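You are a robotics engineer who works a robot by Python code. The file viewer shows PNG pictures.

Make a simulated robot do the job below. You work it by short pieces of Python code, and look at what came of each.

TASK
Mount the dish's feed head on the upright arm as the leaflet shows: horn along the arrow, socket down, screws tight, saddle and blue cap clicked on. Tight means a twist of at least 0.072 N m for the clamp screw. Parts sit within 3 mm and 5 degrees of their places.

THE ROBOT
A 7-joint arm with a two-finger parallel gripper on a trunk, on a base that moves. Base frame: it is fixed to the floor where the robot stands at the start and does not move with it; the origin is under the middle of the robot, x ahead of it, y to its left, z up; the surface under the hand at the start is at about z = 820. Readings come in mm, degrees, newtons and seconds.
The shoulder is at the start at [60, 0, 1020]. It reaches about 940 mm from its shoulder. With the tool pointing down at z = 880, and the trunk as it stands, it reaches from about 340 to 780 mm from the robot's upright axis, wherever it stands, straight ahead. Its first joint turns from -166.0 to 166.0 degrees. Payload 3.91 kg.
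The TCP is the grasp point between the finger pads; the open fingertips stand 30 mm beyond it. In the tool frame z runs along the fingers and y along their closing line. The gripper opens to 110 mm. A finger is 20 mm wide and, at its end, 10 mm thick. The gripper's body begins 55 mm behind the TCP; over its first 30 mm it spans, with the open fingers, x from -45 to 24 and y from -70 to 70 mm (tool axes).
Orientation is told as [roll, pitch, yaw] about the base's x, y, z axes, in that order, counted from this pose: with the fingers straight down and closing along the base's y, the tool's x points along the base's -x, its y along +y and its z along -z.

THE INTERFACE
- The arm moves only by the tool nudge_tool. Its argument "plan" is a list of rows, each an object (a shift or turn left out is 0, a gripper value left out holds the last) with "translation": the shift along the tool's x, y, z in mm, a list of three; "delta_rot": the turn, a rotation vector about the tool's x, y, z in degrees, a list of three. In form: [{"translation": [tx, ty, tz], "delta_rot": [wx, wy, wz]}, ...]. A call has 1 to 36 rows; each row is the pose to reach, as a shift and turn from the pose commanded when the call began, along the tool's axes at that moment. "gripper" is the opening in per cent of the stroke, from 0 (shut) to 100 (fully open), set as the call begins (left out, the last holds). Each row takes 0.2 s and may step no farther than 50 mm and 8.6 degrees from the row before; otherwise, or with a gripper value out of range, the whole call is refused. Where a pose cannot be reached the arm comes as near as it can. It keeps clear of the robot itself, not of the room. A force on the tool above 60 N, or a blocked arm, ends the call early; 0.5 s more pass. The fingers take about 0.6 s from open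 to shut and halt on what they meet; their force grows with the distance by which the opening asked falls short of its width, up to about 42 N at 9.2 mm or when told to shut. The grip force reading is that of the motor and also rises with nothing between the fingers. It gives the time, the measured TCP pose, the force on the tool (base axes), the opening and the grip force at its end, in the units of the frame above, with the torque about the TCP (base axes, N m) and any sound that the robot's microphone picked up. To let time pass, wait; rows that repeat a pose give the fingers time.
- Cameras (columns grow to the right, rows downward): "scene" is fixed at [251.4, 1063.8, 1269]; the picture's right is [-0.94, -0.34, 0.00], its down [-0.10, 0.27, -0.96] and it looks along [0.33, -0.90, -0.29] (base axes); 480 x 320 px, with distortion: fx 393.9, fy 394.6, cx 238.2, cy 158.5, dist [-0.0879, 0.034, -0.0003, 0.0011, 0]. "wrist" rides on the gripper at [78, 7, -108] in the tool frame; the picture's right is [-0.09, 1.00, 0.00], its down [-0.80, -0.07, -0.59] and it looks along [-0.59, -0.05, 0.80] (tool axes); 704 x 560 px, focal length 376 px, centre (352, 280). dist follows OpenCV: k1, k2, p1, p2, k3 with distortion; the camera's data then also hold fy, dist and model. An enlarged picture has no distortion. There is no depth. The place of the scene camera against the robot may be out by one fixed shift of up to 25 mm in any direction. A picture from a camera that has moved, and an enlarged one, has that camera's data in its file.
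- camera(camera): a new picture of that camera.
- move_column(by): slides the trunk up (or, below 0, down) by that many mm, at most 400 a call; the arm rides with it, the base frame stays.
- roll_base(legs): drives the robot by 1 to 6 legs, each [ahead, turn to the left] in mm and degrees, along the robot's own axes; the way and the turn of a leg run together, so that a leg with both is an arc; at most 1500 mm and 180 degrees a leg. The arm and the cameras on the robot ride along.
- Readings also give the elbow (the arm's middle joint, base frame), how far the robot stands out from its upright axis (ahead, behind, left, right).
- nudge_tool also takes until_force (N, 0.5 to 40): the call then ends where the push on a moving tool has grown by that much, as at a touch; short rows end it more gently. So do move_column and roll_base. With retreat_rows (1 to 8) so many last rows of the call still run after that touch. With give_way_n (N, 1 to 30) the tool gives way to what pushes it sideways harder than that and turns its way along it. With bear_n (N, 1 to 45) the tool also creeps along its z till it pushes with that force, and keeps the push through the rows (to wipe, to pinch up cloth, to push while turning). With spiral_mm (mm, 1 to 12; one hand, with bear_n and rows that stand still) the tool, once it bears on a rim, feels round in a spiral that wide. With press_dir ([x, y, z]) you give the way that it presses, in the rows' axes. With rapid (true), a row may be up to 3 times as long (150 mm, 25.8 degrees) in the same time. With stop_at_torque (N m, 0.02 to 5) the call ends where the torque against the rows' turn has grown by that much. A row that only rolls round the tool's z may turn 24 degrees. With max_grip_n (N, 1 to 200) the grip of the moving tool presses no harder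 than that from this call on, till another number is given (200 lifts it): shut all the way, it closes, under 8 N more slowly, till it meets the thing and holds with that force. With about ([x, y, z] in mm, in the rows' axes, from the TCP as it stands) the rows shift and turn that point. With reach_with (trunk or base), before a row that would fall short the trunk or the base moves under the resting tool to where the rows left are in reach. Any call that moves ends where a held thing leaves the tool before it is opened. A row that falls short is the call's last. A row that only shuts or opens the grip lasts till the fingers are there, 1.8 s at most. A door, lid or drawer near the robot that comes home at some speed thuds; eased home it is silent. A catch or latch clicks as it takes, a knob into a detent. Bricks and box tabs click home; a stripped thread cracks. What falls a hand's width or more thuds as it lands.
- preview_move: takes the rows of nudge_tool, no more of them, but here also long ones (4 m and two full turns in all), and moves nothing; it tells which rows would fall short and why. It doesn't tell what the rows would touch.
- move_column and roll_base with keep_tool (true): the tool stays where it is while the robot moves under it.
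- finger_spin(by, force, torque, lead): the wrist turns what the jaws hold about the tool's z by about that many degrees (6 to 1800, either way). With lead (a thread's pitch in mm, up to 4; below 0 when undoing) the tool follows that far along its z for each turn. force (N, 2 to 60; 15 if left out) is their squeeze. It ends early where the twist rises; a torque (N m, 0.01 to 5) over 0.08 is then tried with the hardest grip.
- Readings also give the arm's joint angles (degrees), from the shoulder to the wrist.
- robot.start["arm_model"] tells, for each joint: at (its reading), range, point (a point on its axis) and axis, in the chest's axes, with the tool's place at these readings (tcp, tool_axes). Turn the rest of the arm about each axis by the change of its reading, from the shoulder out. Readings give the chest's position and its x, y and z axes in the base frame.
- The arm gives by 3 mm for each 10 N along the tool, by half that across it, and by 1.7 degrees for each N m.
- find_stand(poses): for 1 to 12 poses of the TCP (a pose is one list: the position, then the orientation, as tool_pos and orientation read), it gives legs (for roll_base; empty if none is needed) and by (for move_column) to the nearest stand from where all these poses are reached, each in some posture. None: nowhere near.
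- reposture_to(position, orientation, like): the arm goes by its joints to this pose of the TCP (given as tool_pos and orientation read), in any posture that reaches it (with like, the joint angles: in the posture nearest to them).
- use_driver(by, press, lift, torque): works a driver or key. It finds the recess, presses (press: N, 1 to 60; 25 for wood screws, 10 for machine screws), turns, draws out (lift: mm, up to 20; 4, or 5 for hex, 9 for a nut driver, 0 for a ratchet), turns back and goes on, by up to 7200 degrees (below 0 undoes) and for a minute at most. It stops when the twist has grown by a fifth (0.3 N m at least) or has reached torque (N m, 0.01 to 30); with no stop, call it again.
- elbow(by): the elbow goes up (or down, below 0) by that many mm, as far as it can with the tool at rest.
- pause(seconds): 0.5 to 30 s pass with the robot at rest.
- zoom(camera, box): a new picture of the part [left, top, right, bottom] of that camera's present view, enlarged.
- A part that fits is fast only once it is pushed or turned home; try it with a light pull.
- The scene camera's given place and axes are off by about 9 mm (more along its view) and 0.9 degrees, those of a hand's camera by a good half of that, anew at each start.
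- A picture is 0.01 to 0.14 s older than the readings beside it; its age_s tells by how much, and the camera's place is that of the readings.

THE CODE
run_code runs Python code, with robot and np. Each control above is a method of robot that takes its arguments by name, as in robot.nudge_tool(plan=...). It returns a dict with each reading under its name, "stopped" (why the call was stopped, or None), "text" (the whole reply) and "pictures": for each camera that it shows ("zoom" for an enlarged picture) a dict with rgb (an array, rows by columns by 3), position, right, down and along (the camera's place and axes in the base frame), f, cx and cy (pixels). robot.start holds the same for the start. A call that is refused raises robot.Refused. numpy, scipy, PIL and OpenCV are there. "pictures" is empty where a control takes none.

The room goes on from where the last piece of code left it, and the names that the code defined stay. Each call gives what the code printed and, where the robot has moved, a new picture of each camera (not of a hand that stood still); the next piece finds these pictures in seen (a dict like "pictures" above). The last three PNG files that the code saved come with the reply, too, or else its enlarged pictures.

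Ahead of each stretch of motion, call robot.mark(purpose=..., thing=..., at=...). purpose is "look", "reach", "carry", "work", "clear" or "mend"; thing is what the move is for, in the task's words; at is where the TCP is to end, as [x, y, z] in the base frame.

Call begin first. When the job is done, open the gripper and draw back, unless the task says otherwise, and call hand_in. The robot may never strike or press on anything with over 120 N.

Request:
begin()

```text
The code runs in /workdir/runs/start0.
t: 0.0
tool_pos: [381.7, -119.8, 1238.2]
orientation: [0.1, -0.1, -0.1]
force: [-0.5, 0.5, 0.5]
ft_torque: [-0.02, -0.02, 0.01]
width: 110.1
grip_force: 0.0
joint angles: [23.4, -6.6, 2.7, 96.0, 0.3, 90.6, -20.7]
elbow: [56.3, 2.7, 1403.3]
trunk travel left (down, up): [-465.0, 145.0]
robot x, y, heading: [1.6, -2.3, 0.2]
stands out: [432.0, 250.0, 258.0, 258.0]
chest position: [-0.3, 0.4, 1019.6]
chest axes: [[1.0, 0.0, 0.0], [0.0, 1.0, 0.0], [0.0, 0.0, 1.0]]
at 0 s; pictures: scene, wrist
```

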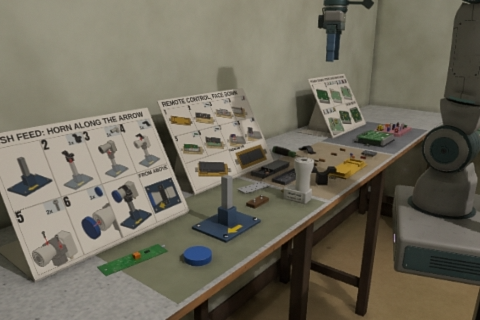

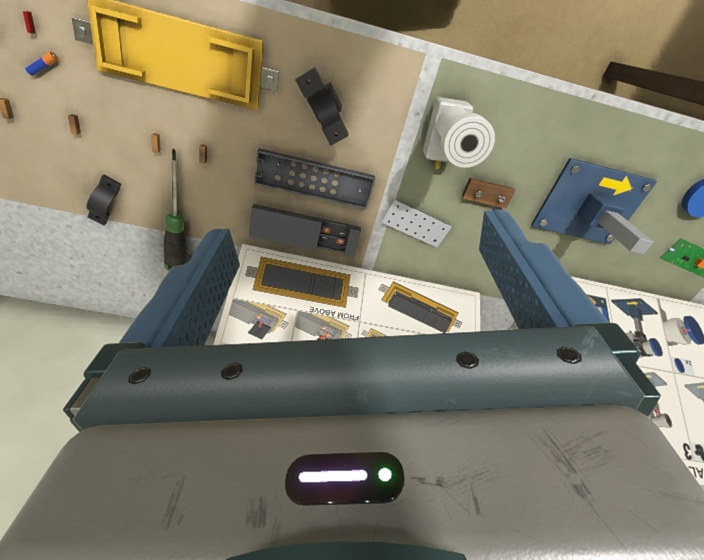

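```python
from PIL import Image
def save(p,name):
    Image.fromarray(np.asarray(p['rgb']).astype(np.uint8)).save(name)
print(robot.start.keys())
print(robot.start['arm_model'])
for k,v in robot.start['pictures'].items():
    print(k,{a:b for a,b in v.items() if a!='rgb'})
z=robot.zoom(camera='scene',box=[0,100,100,200]); save(z['pictures']['zoom'],'a.png'); print(z['text'], z['pictures']['zoom']['rgb'].shape)
z=robot.zoom(camera='scene',box=[80,100,190,200]); save(z['pictures']['zoom'],'b.png')
z=robot.zoom(camera='scene',box=[0,180,130,290]); save(z['pictures']['zoom'],'c.png')
```

```text
dict_keys(['stopped', 'text', 't', 'tool_pos', 'orientation', 'force', 'ft_torque', 'width', 'grip_force', 'joint angles', 'elbow', 'trunk travel left (down, up)', 'robot x, y, heading', 'stands out', 'chest position', 'chest axes', 'pictures', 'arm_model'])
{'at': [23.37, -6.63, 2.7, 96.0, 0.31, 90.62, -20.68], 'range': [[-164.0, 164.0], [-84.0, 118.0], [-147.0, 147.0], [2.0, 147.0], [-164.0, 164.0], [-115.0, 115.0], [-172.0, 172.0]], 'point': [[60.0, 0.0, -159.9], [60.0, -0.1, 0.1], [47.9, 5.2, 113.3], [54.8, 4.1, 381.9], [159.3, -35.1, 420.9], [382.0, -119.2, 423.5], [382.0, -119.2, 353.5]], 'axis': [[0.0, 0.0, -1.0], [0.3967, 0.9179, 0.0], [-0.106, 0.0458, 0.9933], [0.3533, 0.9355, -0.0054], [0.9355, -0.3532, 0.0108], [0.3532, 0.9355, 0.0], [0.0, 0.0, -1.0]], 'slides': [False, False, False, False, False, False, False], 'tcp': [382.0, -119.2, 218.5], 'tool_axes': [[-1.0, 0.0002, 0.0], [0.0002, 1.0, 0.0], [0.0, 0.0, -1.0]]}
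scene {'position': array([ 251.4, 1063.8, 1269. ]), 'right': array([-0.9405, -0.3398,  0.    ]), 'down': array([-0.0984,  0.2724, -0.9571]), 'along': array([ 0.3253, -0.9002, -0.2896]), 'f': 393.9, 'cx': 238.2, 'cy': 158.5, 'fy': 394.6, 'dist': array([-0.0879,  0.034 , -0.0003,  0.0011,  0.    ]), 'model': 'radial', 'age_s': 0.112}
wrist {'position': array([ 304.3, -112.6, 1346. ]), 'right': array([0.0878, 0.9961, 0.0012]), 'down': array([ 0.801 , -0.0713,  0.5945]), 'along': array([ 0.5923, -0.0512, -0.8041]), 'f': 376.2, 'cx': 352.0, 'cy': 280.0, 'age_s': 0.05}
3.10 times; it has an f, cx and cy of its own (320, 480, 3)
at 0 s; pictures: a.png, b.png, c.png
```

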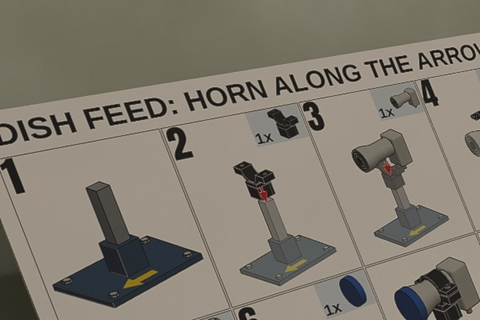

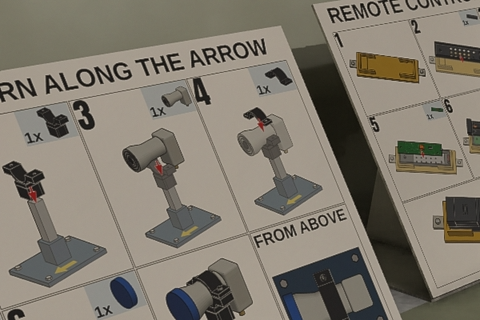

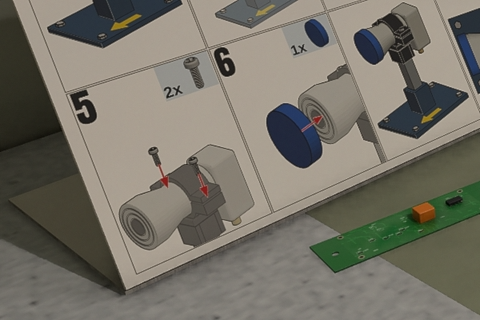

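```python
import cv2
def Z(cam,box,name=None):
    z=robot.zoom(camera=cam,box=box); p=z['pictures']['zoom']
    if name: save(p,name)
    return p
def mosaic(cam,boxes,name,cols=2,scale=1.5):
    ims=[np.asarray(Z(cam,b)['rgb']).astype(np.uint8) for b in boxes]
    while len(ims)%cols: ims.append(np.zeros_like(ims[0]))
    m=np.vstack([np.hstack(ims[i:i+cols]) for i in range(0,len(ims),cols)])
    m=cv2.resize(m,None,fx=scale,fy=scale,interpolation=cv2.INTER_CUBIC)
    if cam=='scene': m=np.clip(m.astype(float)*1.5,0,255).astype(np.uint8)
    Image.fromarray(m).save(name)
mosaic('scene',[[45,128,105,168],[50,155,110,195],[85,122,145,162],[120,115,180,155]],'a.png')
mosaic('scene',[[20,200,80,240],[25,230,85,270],[70,185,140,235],[105,175,165,235]],'b.png')
mosaic('scene',[[130,175,190,215],[105,178,150,208],[120,140,180,180],[0,150,60,200]],'c.png')
```

```text
at 0 s; pictures: a.png, b.png, c.png
```

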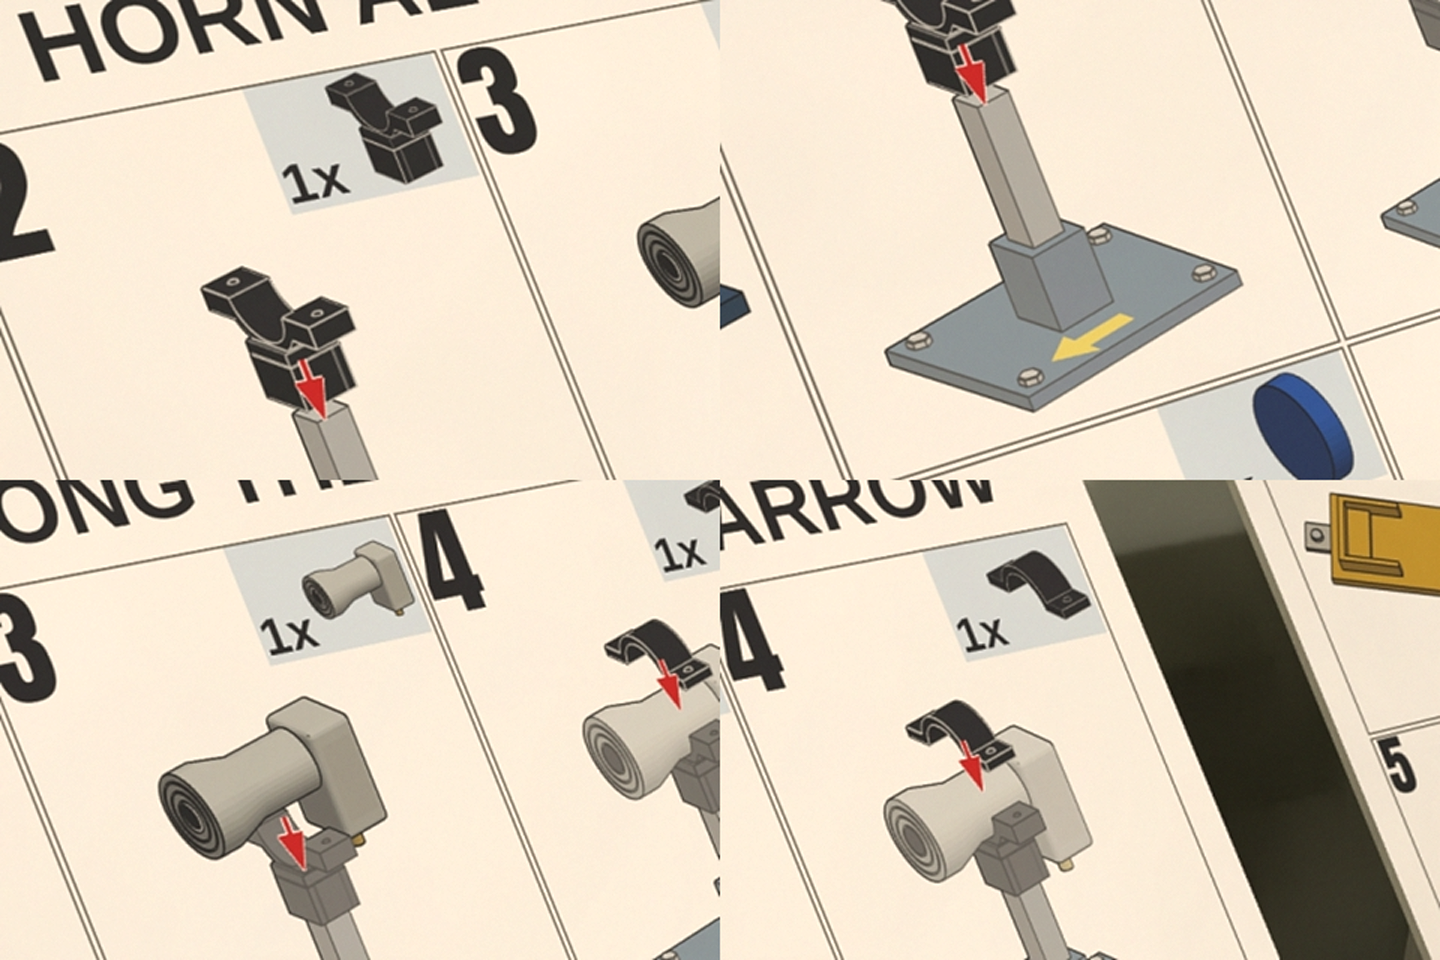

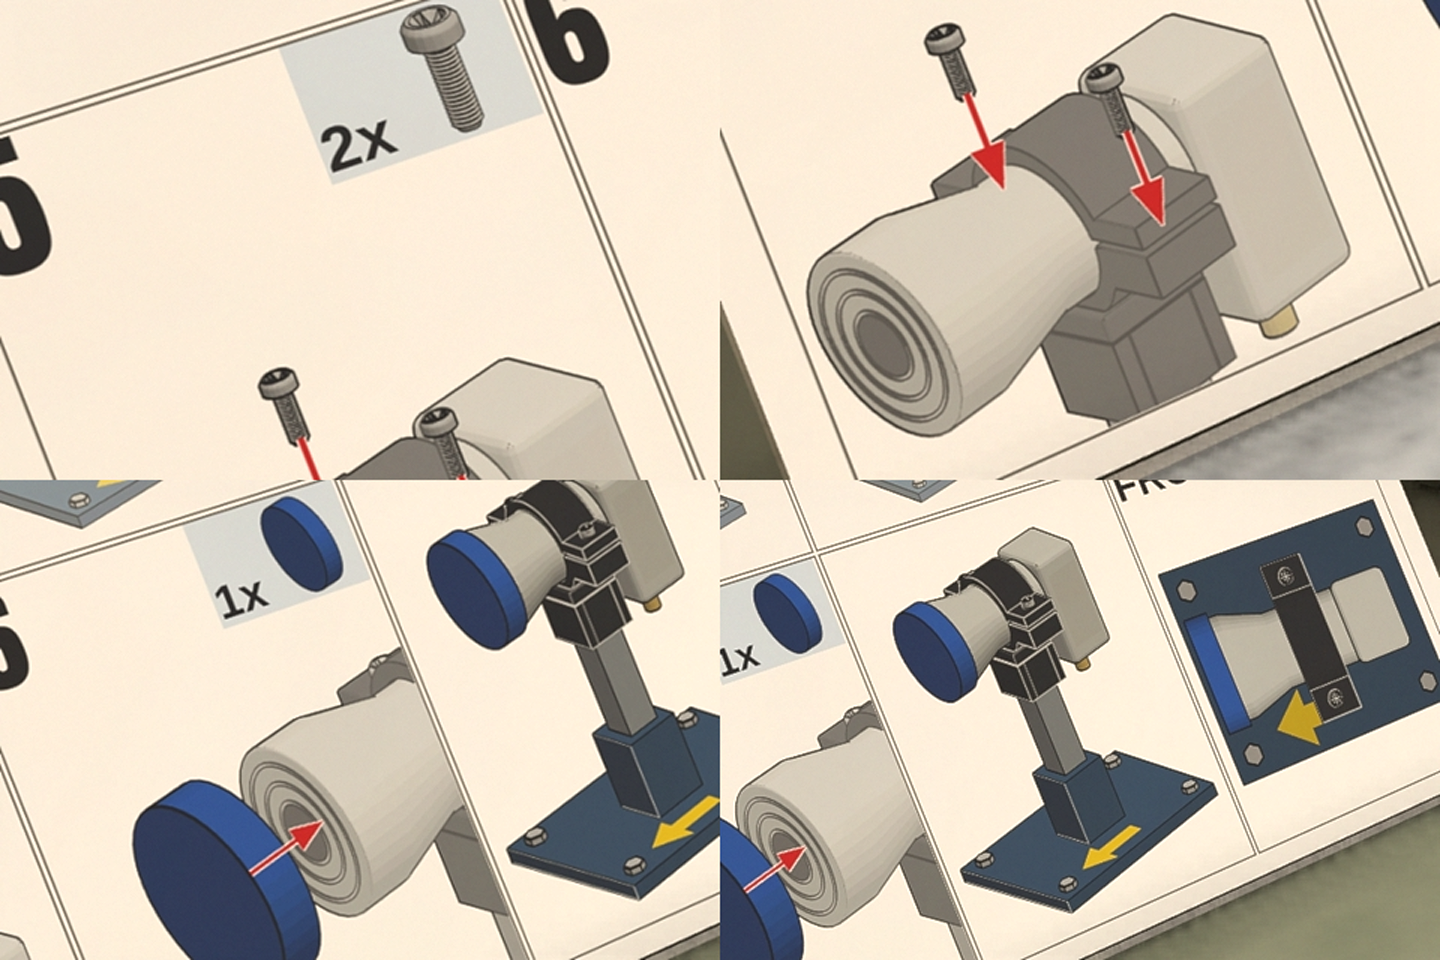

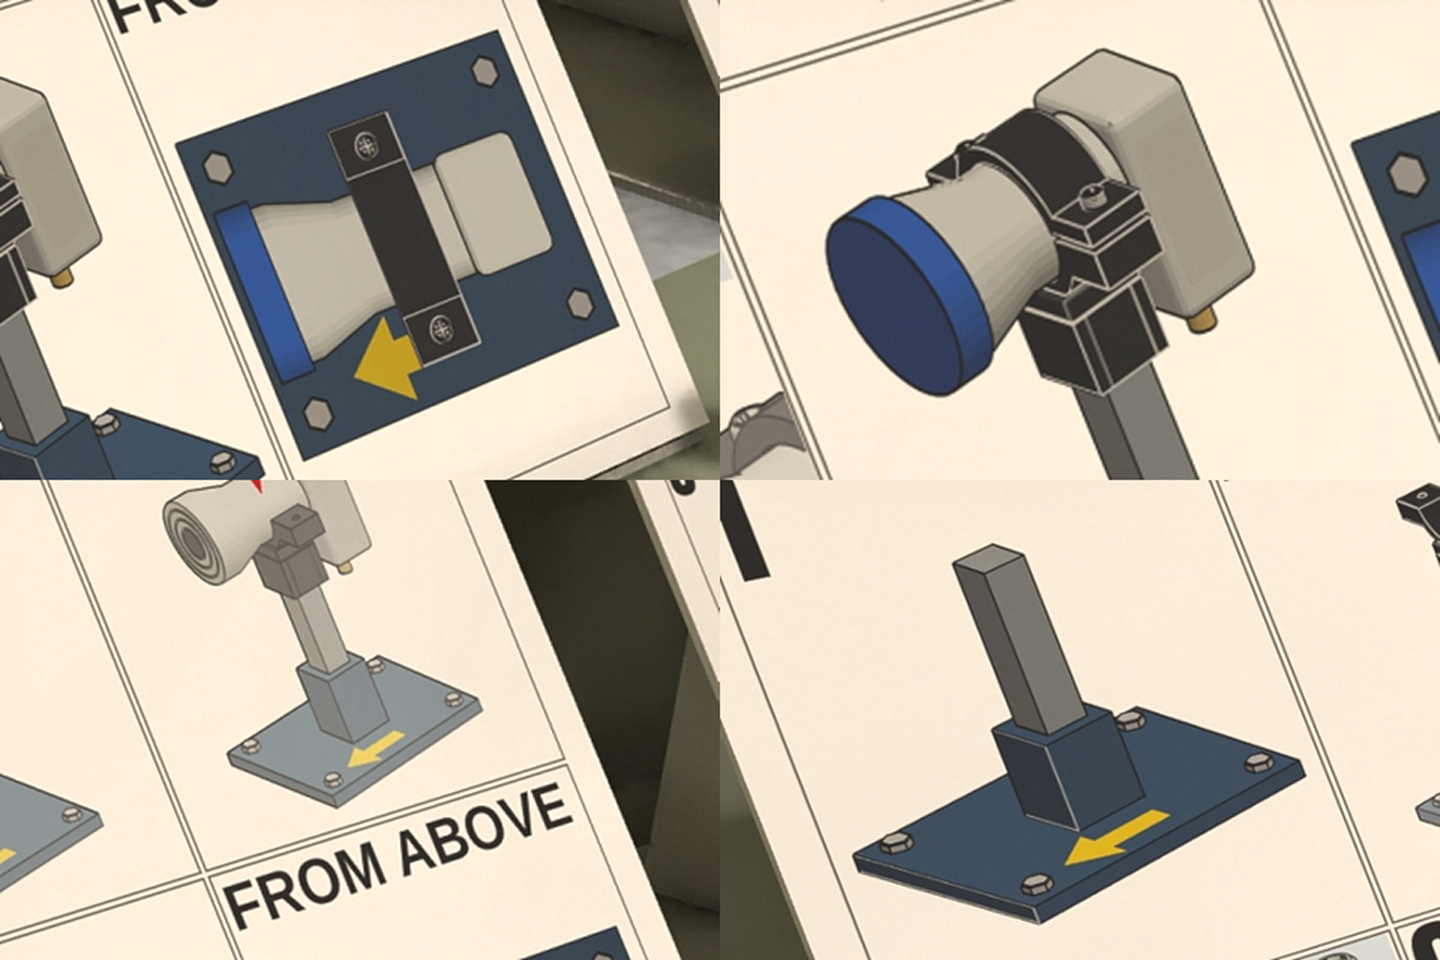

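```python
mosaic('scene',[[170,170,290,250],[270,140,360,210],[235,175,295,215],[170,235,230,275]],'a.png')
mosaic('wrist',[[265,55,385,150],[405,85,525,180],[50,155,170,250],[100,140,260,275]],'b.png',scale=1)
mosaic('wrist',[[430,150,550,245],[520,145,670,265],[584,165,704,285],[0,0,300,240]],'c.png',scale=1)
```

```text
at 0 s; pictures: a.png, b.png, c.png
```

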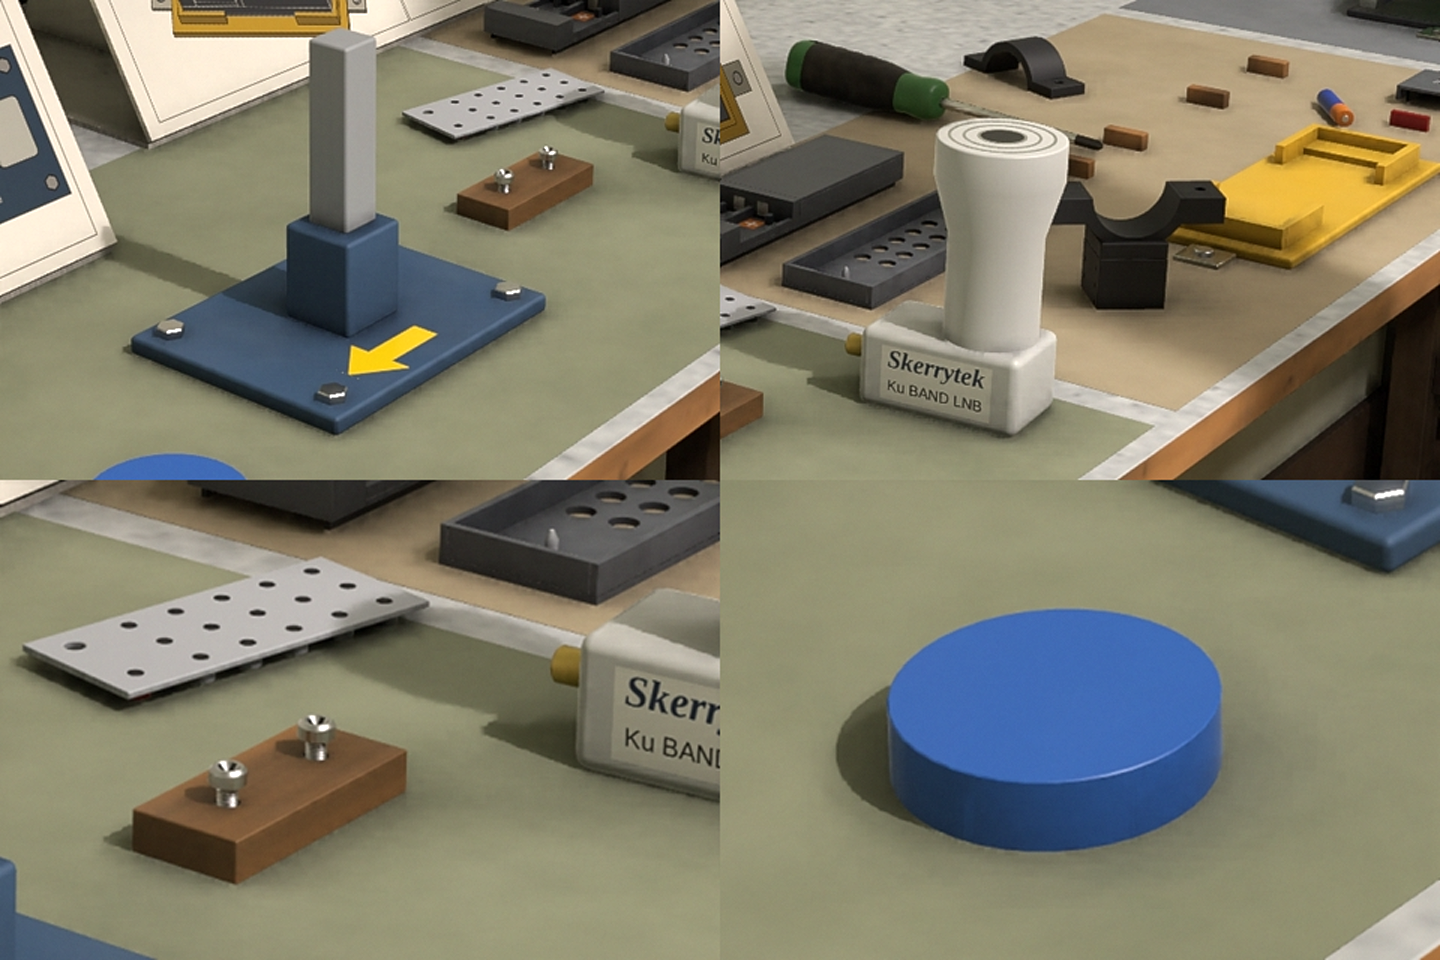

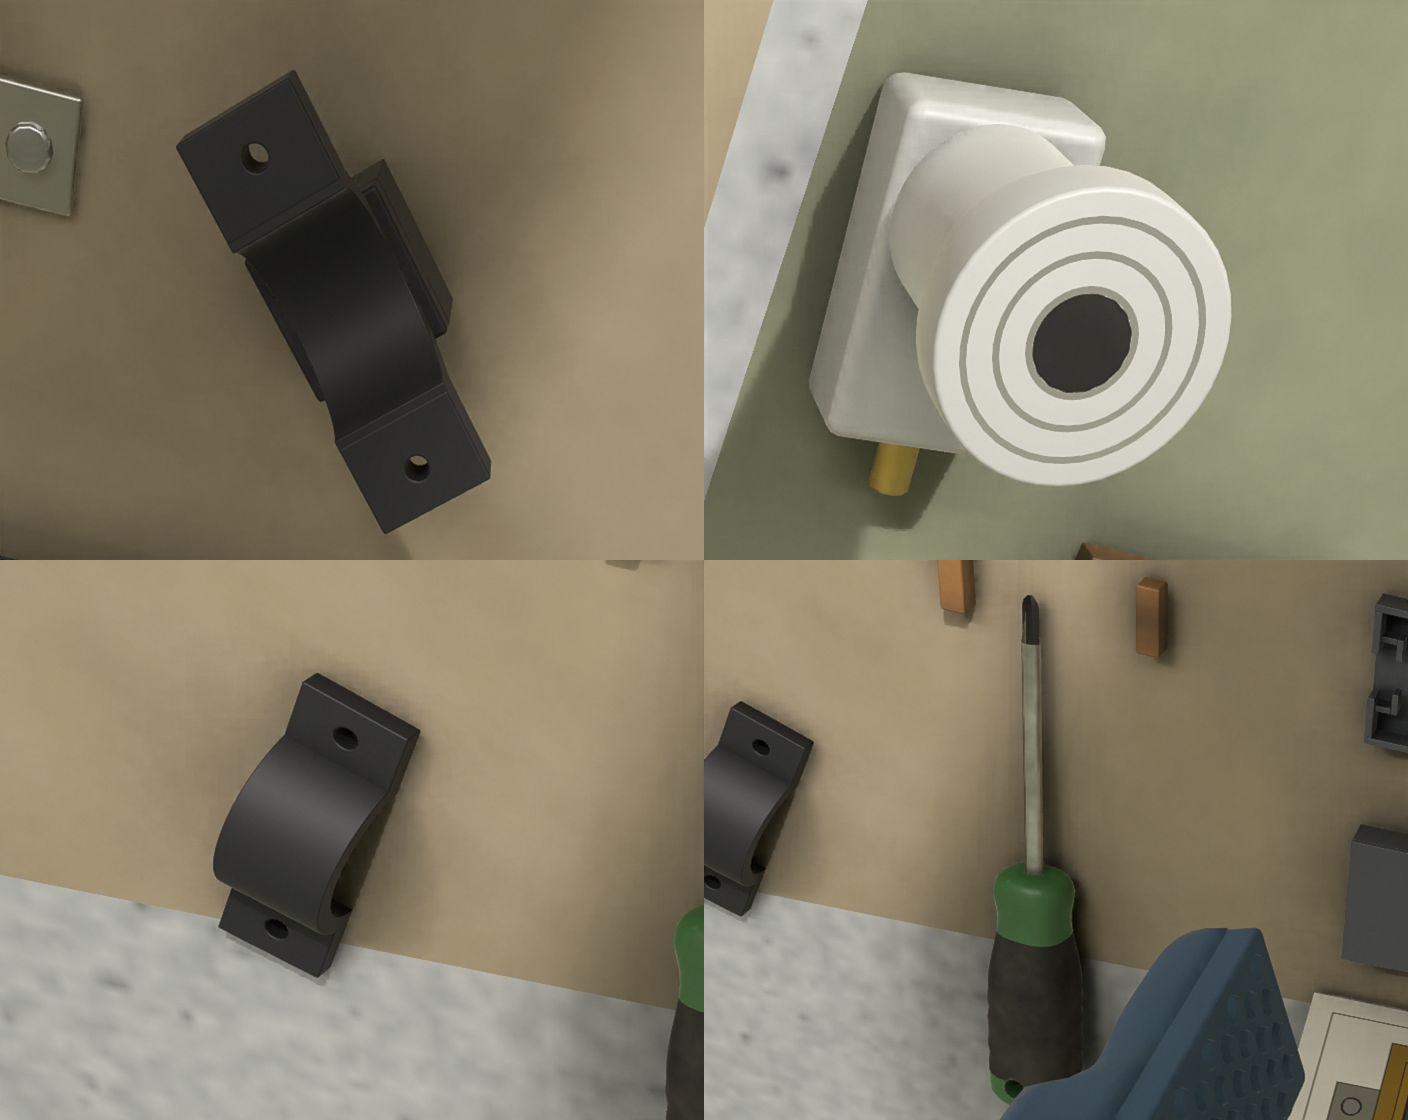

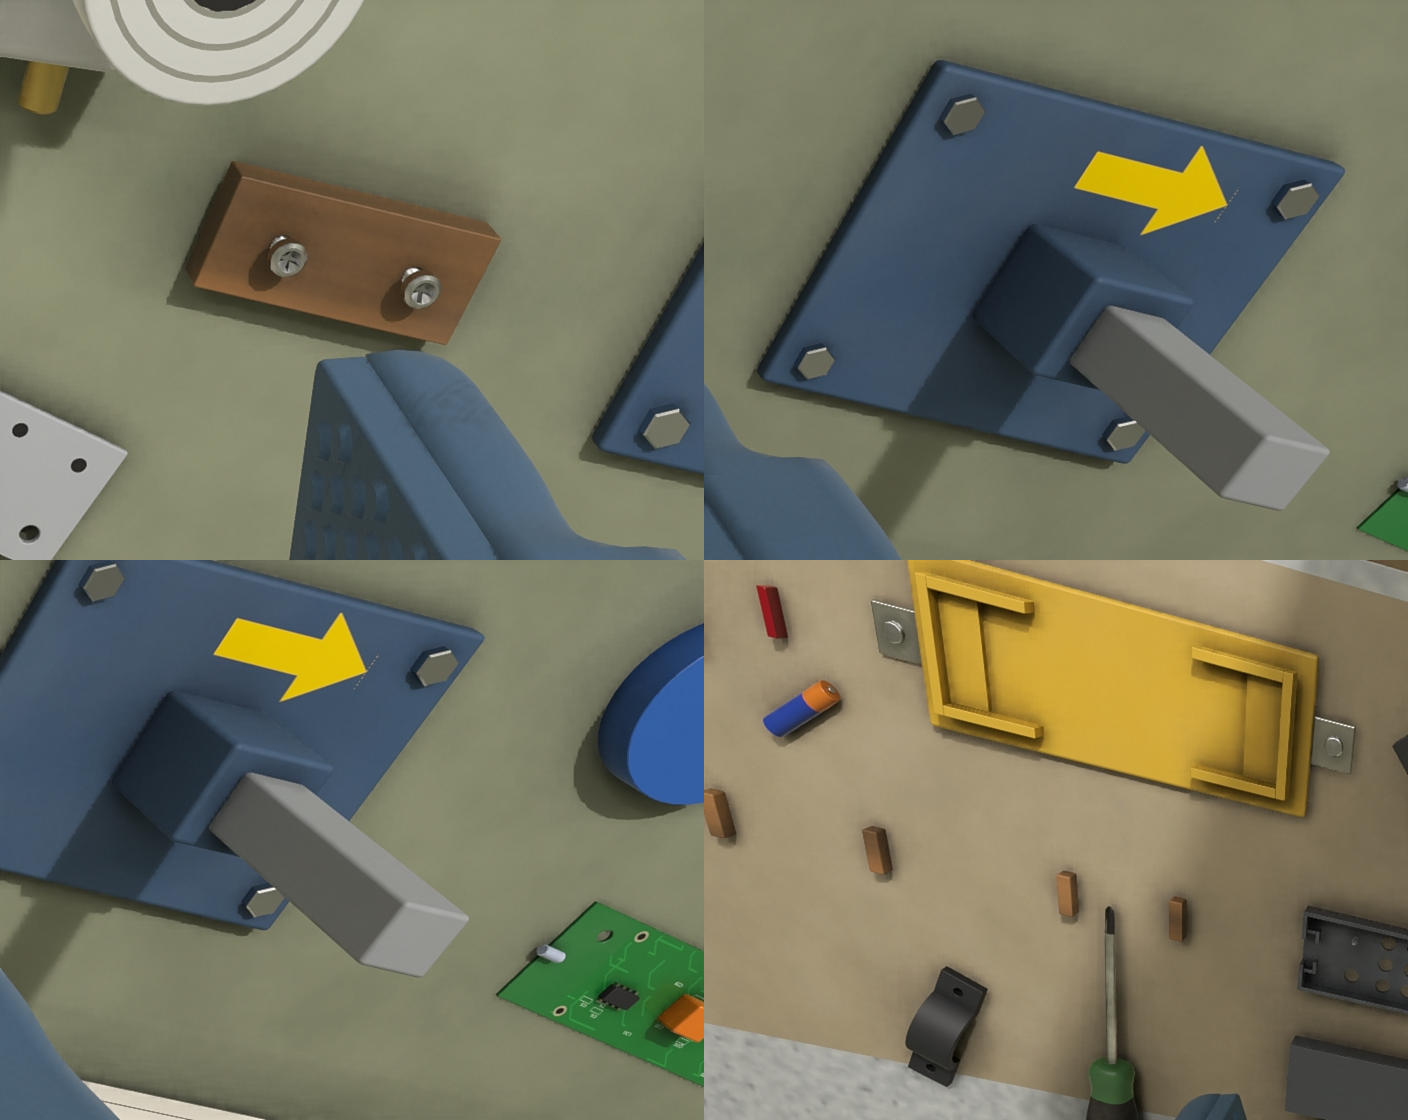

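```python
mosaic('scene',[[330,105,430,165],[260,135,330,175],[320,140,380,180],[150,85,280,195]],'a.png')
from scipy.spatial.transform import Rotation as Rot
def ray(p,u,v):
    x=(u-p['cx'])/p['f']; y=(v-p['cy'])/p.get('fy',p['f'])
    if 'dist' in p and p['dist'] is not None:
        K=np.eye(3); x,y=cv2.undistortPoints(np.array([[[x,y]]],float),K,np.array(p['dist'],float))[0,0]
    d=np.array(p['along'])+x*np.array(p['right'])+y*np.array(p['down'])
    return np.array(p['position'],float),d/np.linalg.norm(d)
def onz(p,u,v,z):
    o,d=ray(p,u,v); return o+d*(z-o[2])/d[2]
W0=robot.start['pictures']['wrist']; S0=robot.start['pictures']['scene']
np.set_printoptions(precision=2,suppress=True,linewidth=160)
for n,(u,v,z) in dict(saddle=(321,105,870),head=(469,140,920),screwblock=(488,193,830),post=(640,245,950),clamp=(104,200,825),tip=(174,150,825),handle=(175,265,835),cap=(700,198,830)).items():
    print(n,onz(W0,u,v,z))
p=Z('wrist',[265,55,385,150]); print({a:b for a,b in p.items() if a!='rgb'})
p=Z('scene',[265,55,385,150]); print({a:b for a,b in p.items() if a!='rgb'})
import time
```

```text
saddle [ 397.87 -156.69  870.  ]
head [437.93   5.9  920.  ]
screwblock [544.88  65.8  830.  ]
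post [574.14 218.59 950.  ]
clamp [ 507.98 -500.11  825.  ]
tip [ 445.61 -369.4   825.  ]
handle [ 624.49 -431.53  835.  ]
cap [580.36 377.51 830.  ]
{'position': array([ 304.3, -112.6, 1346. ]), 'right': array([0.09, 1.  , 0.  ]), 'down': array([ 0.8 , -0.07,  0.59]), 'along': array([ 0.59, -0.05, -0.8 ]), 'f': 2207.0, 'cx': 510.4, 'cy': 1321.3, 'age_s': 0.05}
{'position': array([ 251.4, 1063.8, 1269. ]), 'right': array([-0.94, -0.34,  0.  ]), 'down': array([-0.1 ,  0.27, -0.96]), 'along': array([ 0.33, -0.9 , -0.29]), 'f': 1307.0, 'cx': -51.9, 'cy': 348.1, 'age_s': 0.112}
at 0 s; pictures: a.png
```

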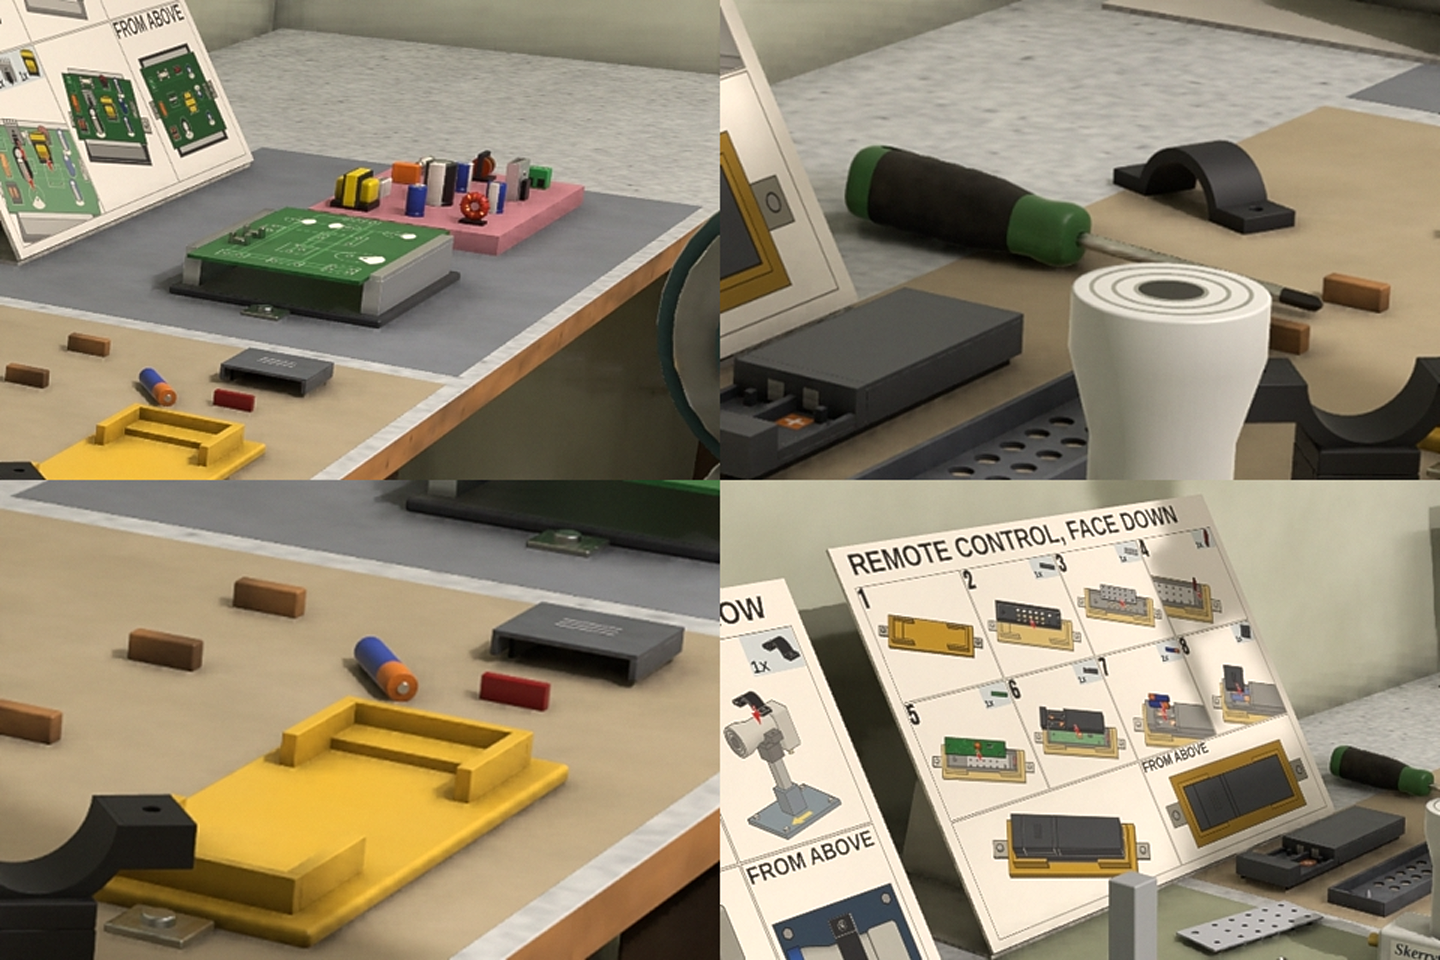

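```python
import pickle, os
os.makedirs('st',exist_ok=True)
R0=np.diag([-1.,1,-1])
def Rof(o): return Rot.from_euler('xyz',o,degrees=True).as_matrix()@R0
def oof(R): return Rot.from_matrix(R@R0.T).as_euler('xyz',degrees=True)
SH={}
last=robot.start
def sup(cam,name,box=None,s=6):
    Wd,Hd=(704,560) if cam=='wrist' else (480,320)
    r=robot.camera(camera=cam); b=r['pictures'][cam]
    if box is None: box=[0,0,Wd,Hd]
    f=b['f']*s; cx=b['cx']*s; cy=b['cy']*s
    big=np.zeros((Hd*s,Wd*s,3),np.uint8)
    tw,th=int(np.ceil(Wd/s)),int(np.ceil(Hd/s))
    nx=max(1,int(np.ceil((box[2]-box[0]-tw)/(tw-6)))+1); ny=max(1,int(np.ceil((box[3]-box[1]-th)/(th-6)))+1)
    for x in np.linspace(box[0],max(box[0],box[2]-tw),nx):
        for y in np.linspace(box[1],max(box[1],box[3]-th),ny):
            x0=int(min(x,Wd-tw)); y0=int(min(y,Hd-th))
            p=Z(cam,[x0,y0,x0+tw,y0+th]); k=f/p['f']
            # pixel-centre convention: continuous coords, pixel i covers i..i+1
            M=np.array([[k,0,cx-k*p['cx']+0.5*k-0.5],[0,k,cy-k*p['cy']+0.5*k-0.5]])
            im=np.asarray(p['rgb']).astype(np.uint8)
            cv2.warpAffine(im,M,(Wd*s,Hd*s),dst=big,flags=cv2.INTER_LINEAR,borderMode=cv2.BORDER_TRANSPARENT)
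    d=dict(cam=cam,rgb=big,f=f,cx=cx,cy=cy,s=s,position=np.array(p['position']),right=np.array(p['right']),down=np.array(p['down']),along=np.array(p['along']),tp=np.array(last['tool_pos']),to=np.array(last['orientation']),w=last['width'])
    SH[name]=d; pickle.dump(d,open('st/%s.pk'%name,'wb'))
    return d
t=time.time()
sup('wrist','w0',[0,0,704,400]); print(time.time()-t)
sup('scene','s0',[0,90,440,300]); print(time.time()-t)
print(robot.camera(camera='wrist')['text'])
Image.fromarray(SH['w0']['rgb'][:2400]).resize((1408,800)).save('a.png')
Image.fromarray(SH['s0']['rgb'][500:1800,0:2640]).resize((1584,780)).save('b.png')
```

```text
18.24797558784485
27.036112070083618
taken
at 0 s; pictures: a.png, b.png
```

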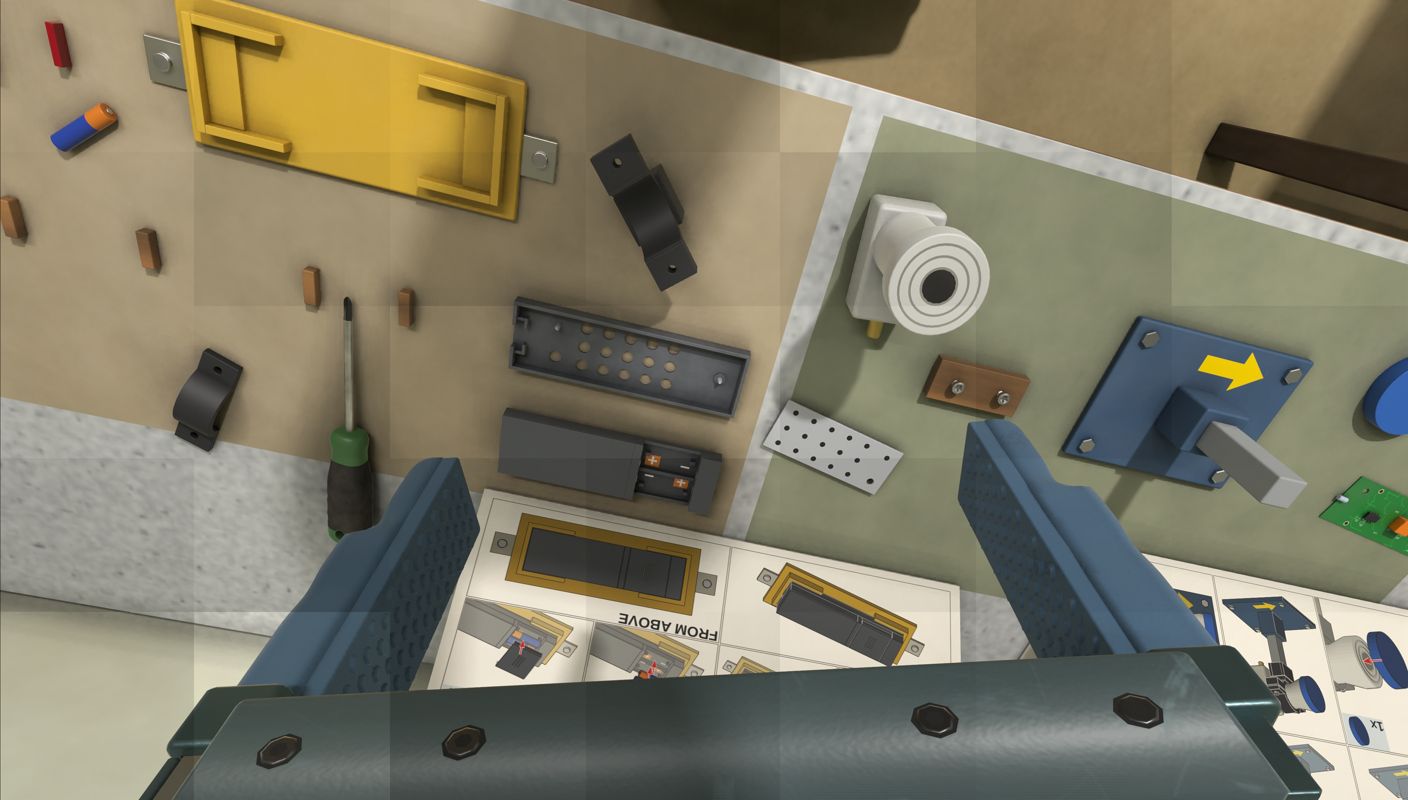

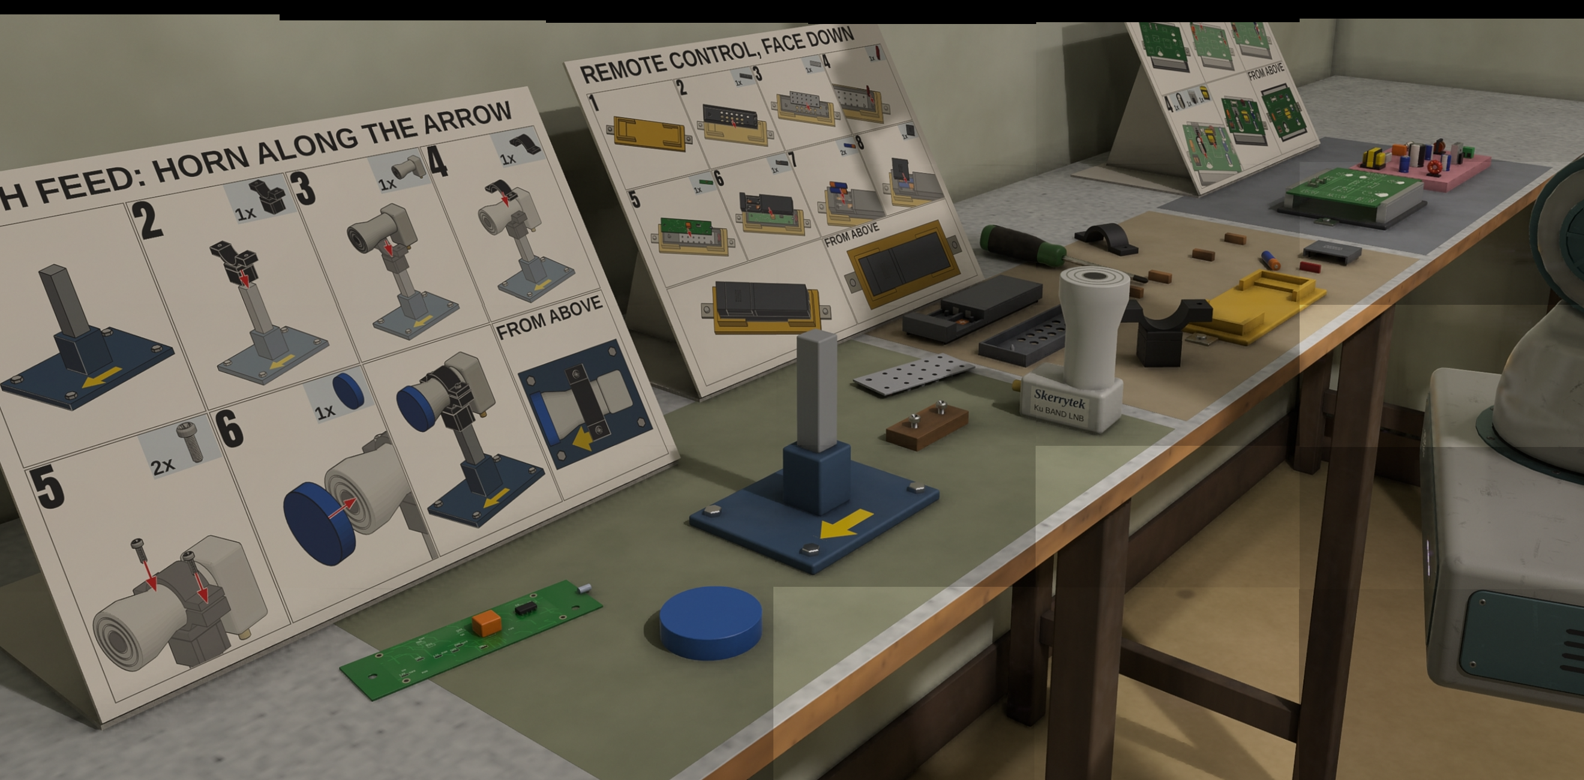

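```python
def crop(name,c,size,out=500,gamma=0.7,marks=None,lines=None):
    im=SH[name]['rgb']; k=out/size; x0=c[0]-size/2; y0=c[1]-size/2
    M=np.array([[k,0,-k*x0+0.5*k-0.5],[0,k,-k*y0+0.5*k-0.5]])
    o=cv2.warpAffine(im,M,(out,out),flags=cv2.INTER_CUBIC)
    o=(255*(o/255.)**gamma).astype(np.uint8)
    st=[q for q in (10,20,50,100,200,500) if q*k>=55][0]
    for x in range(int(np.ceil(x0/st))*st,int(x0+size),st):
        X=int(round((x-x0)*k)); cv2.line(o,(X,0),(X,8),(255,255,0),1); cv2.putText(o,str(x),(X-16,20),0,0.4,(255,255,0),1,cv2.LINE_AA)
        for y in range(int(np.ceil(y0/st))*st,int(y0+size),st):
            Y=int(round((y-y0)*k)); cv2.drawMarker(o,(X,Y),(0,255,255),cv2.MARKER_CROSS,5,1)
    for y in range(int(np.ceil(y0/st))*st,int(y0+size),st):
        Y=int(round((y-y0)*k)); cv2.line(o,(0,Y),(8,Y),(255,255,0),1); cv2.putText(o,str(y),(10,Y+4),0,0.4,(255,255,0),1,cv2.LINE_AA)
    T=lambda m:(int(round(((m[0]-x0)*k-0.5)*16)),int(round(((m[1]-y0)*k-0.5)*16)))
    for m in (marks if marks is not None else []):
        if abs(m[0])<1e5 and abs(m[1])<1e5: cv2.circle(o,T(m),48,(255,0,0),1,cv2.LINE_AA,4)
    for L in (lines or []):
        for a,b in zip(L[:-1],L[1:]): cv2.line(o,T(a),T(b),(255,0,0),1,cv2.LINE_AA,4)
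    cv2.rectangle(o,(0,0),(out-1,out-1),(0,0,0),1)
    return o
def sheet(ims,name,cols=3):
    ims=list(ims)
    while len(ims)%cols: ims.append(np.zeros_like(ims[0]))
    Image.fromarray(np.vstack([np.hstack(ims[i:i+cols]) for i in range(0,len(ims),cols)])).save(name)
sheet([crop('w0',(3550,1250),800,800),crop('s0',(1360,1250),500,800)],'a.png',2)
sheet([crop('w0',(1930,640),600,800,0.5),crop('s0',(1940,1040),200,800,0.5)],'b.png',2)
sheet([crop('w0',(1350,1500),400,800),crop('w0',(2950,1400),400,800)],'c.png',2)
```

```text
at 0 s; pictures: a.png, b.png, c.png
```

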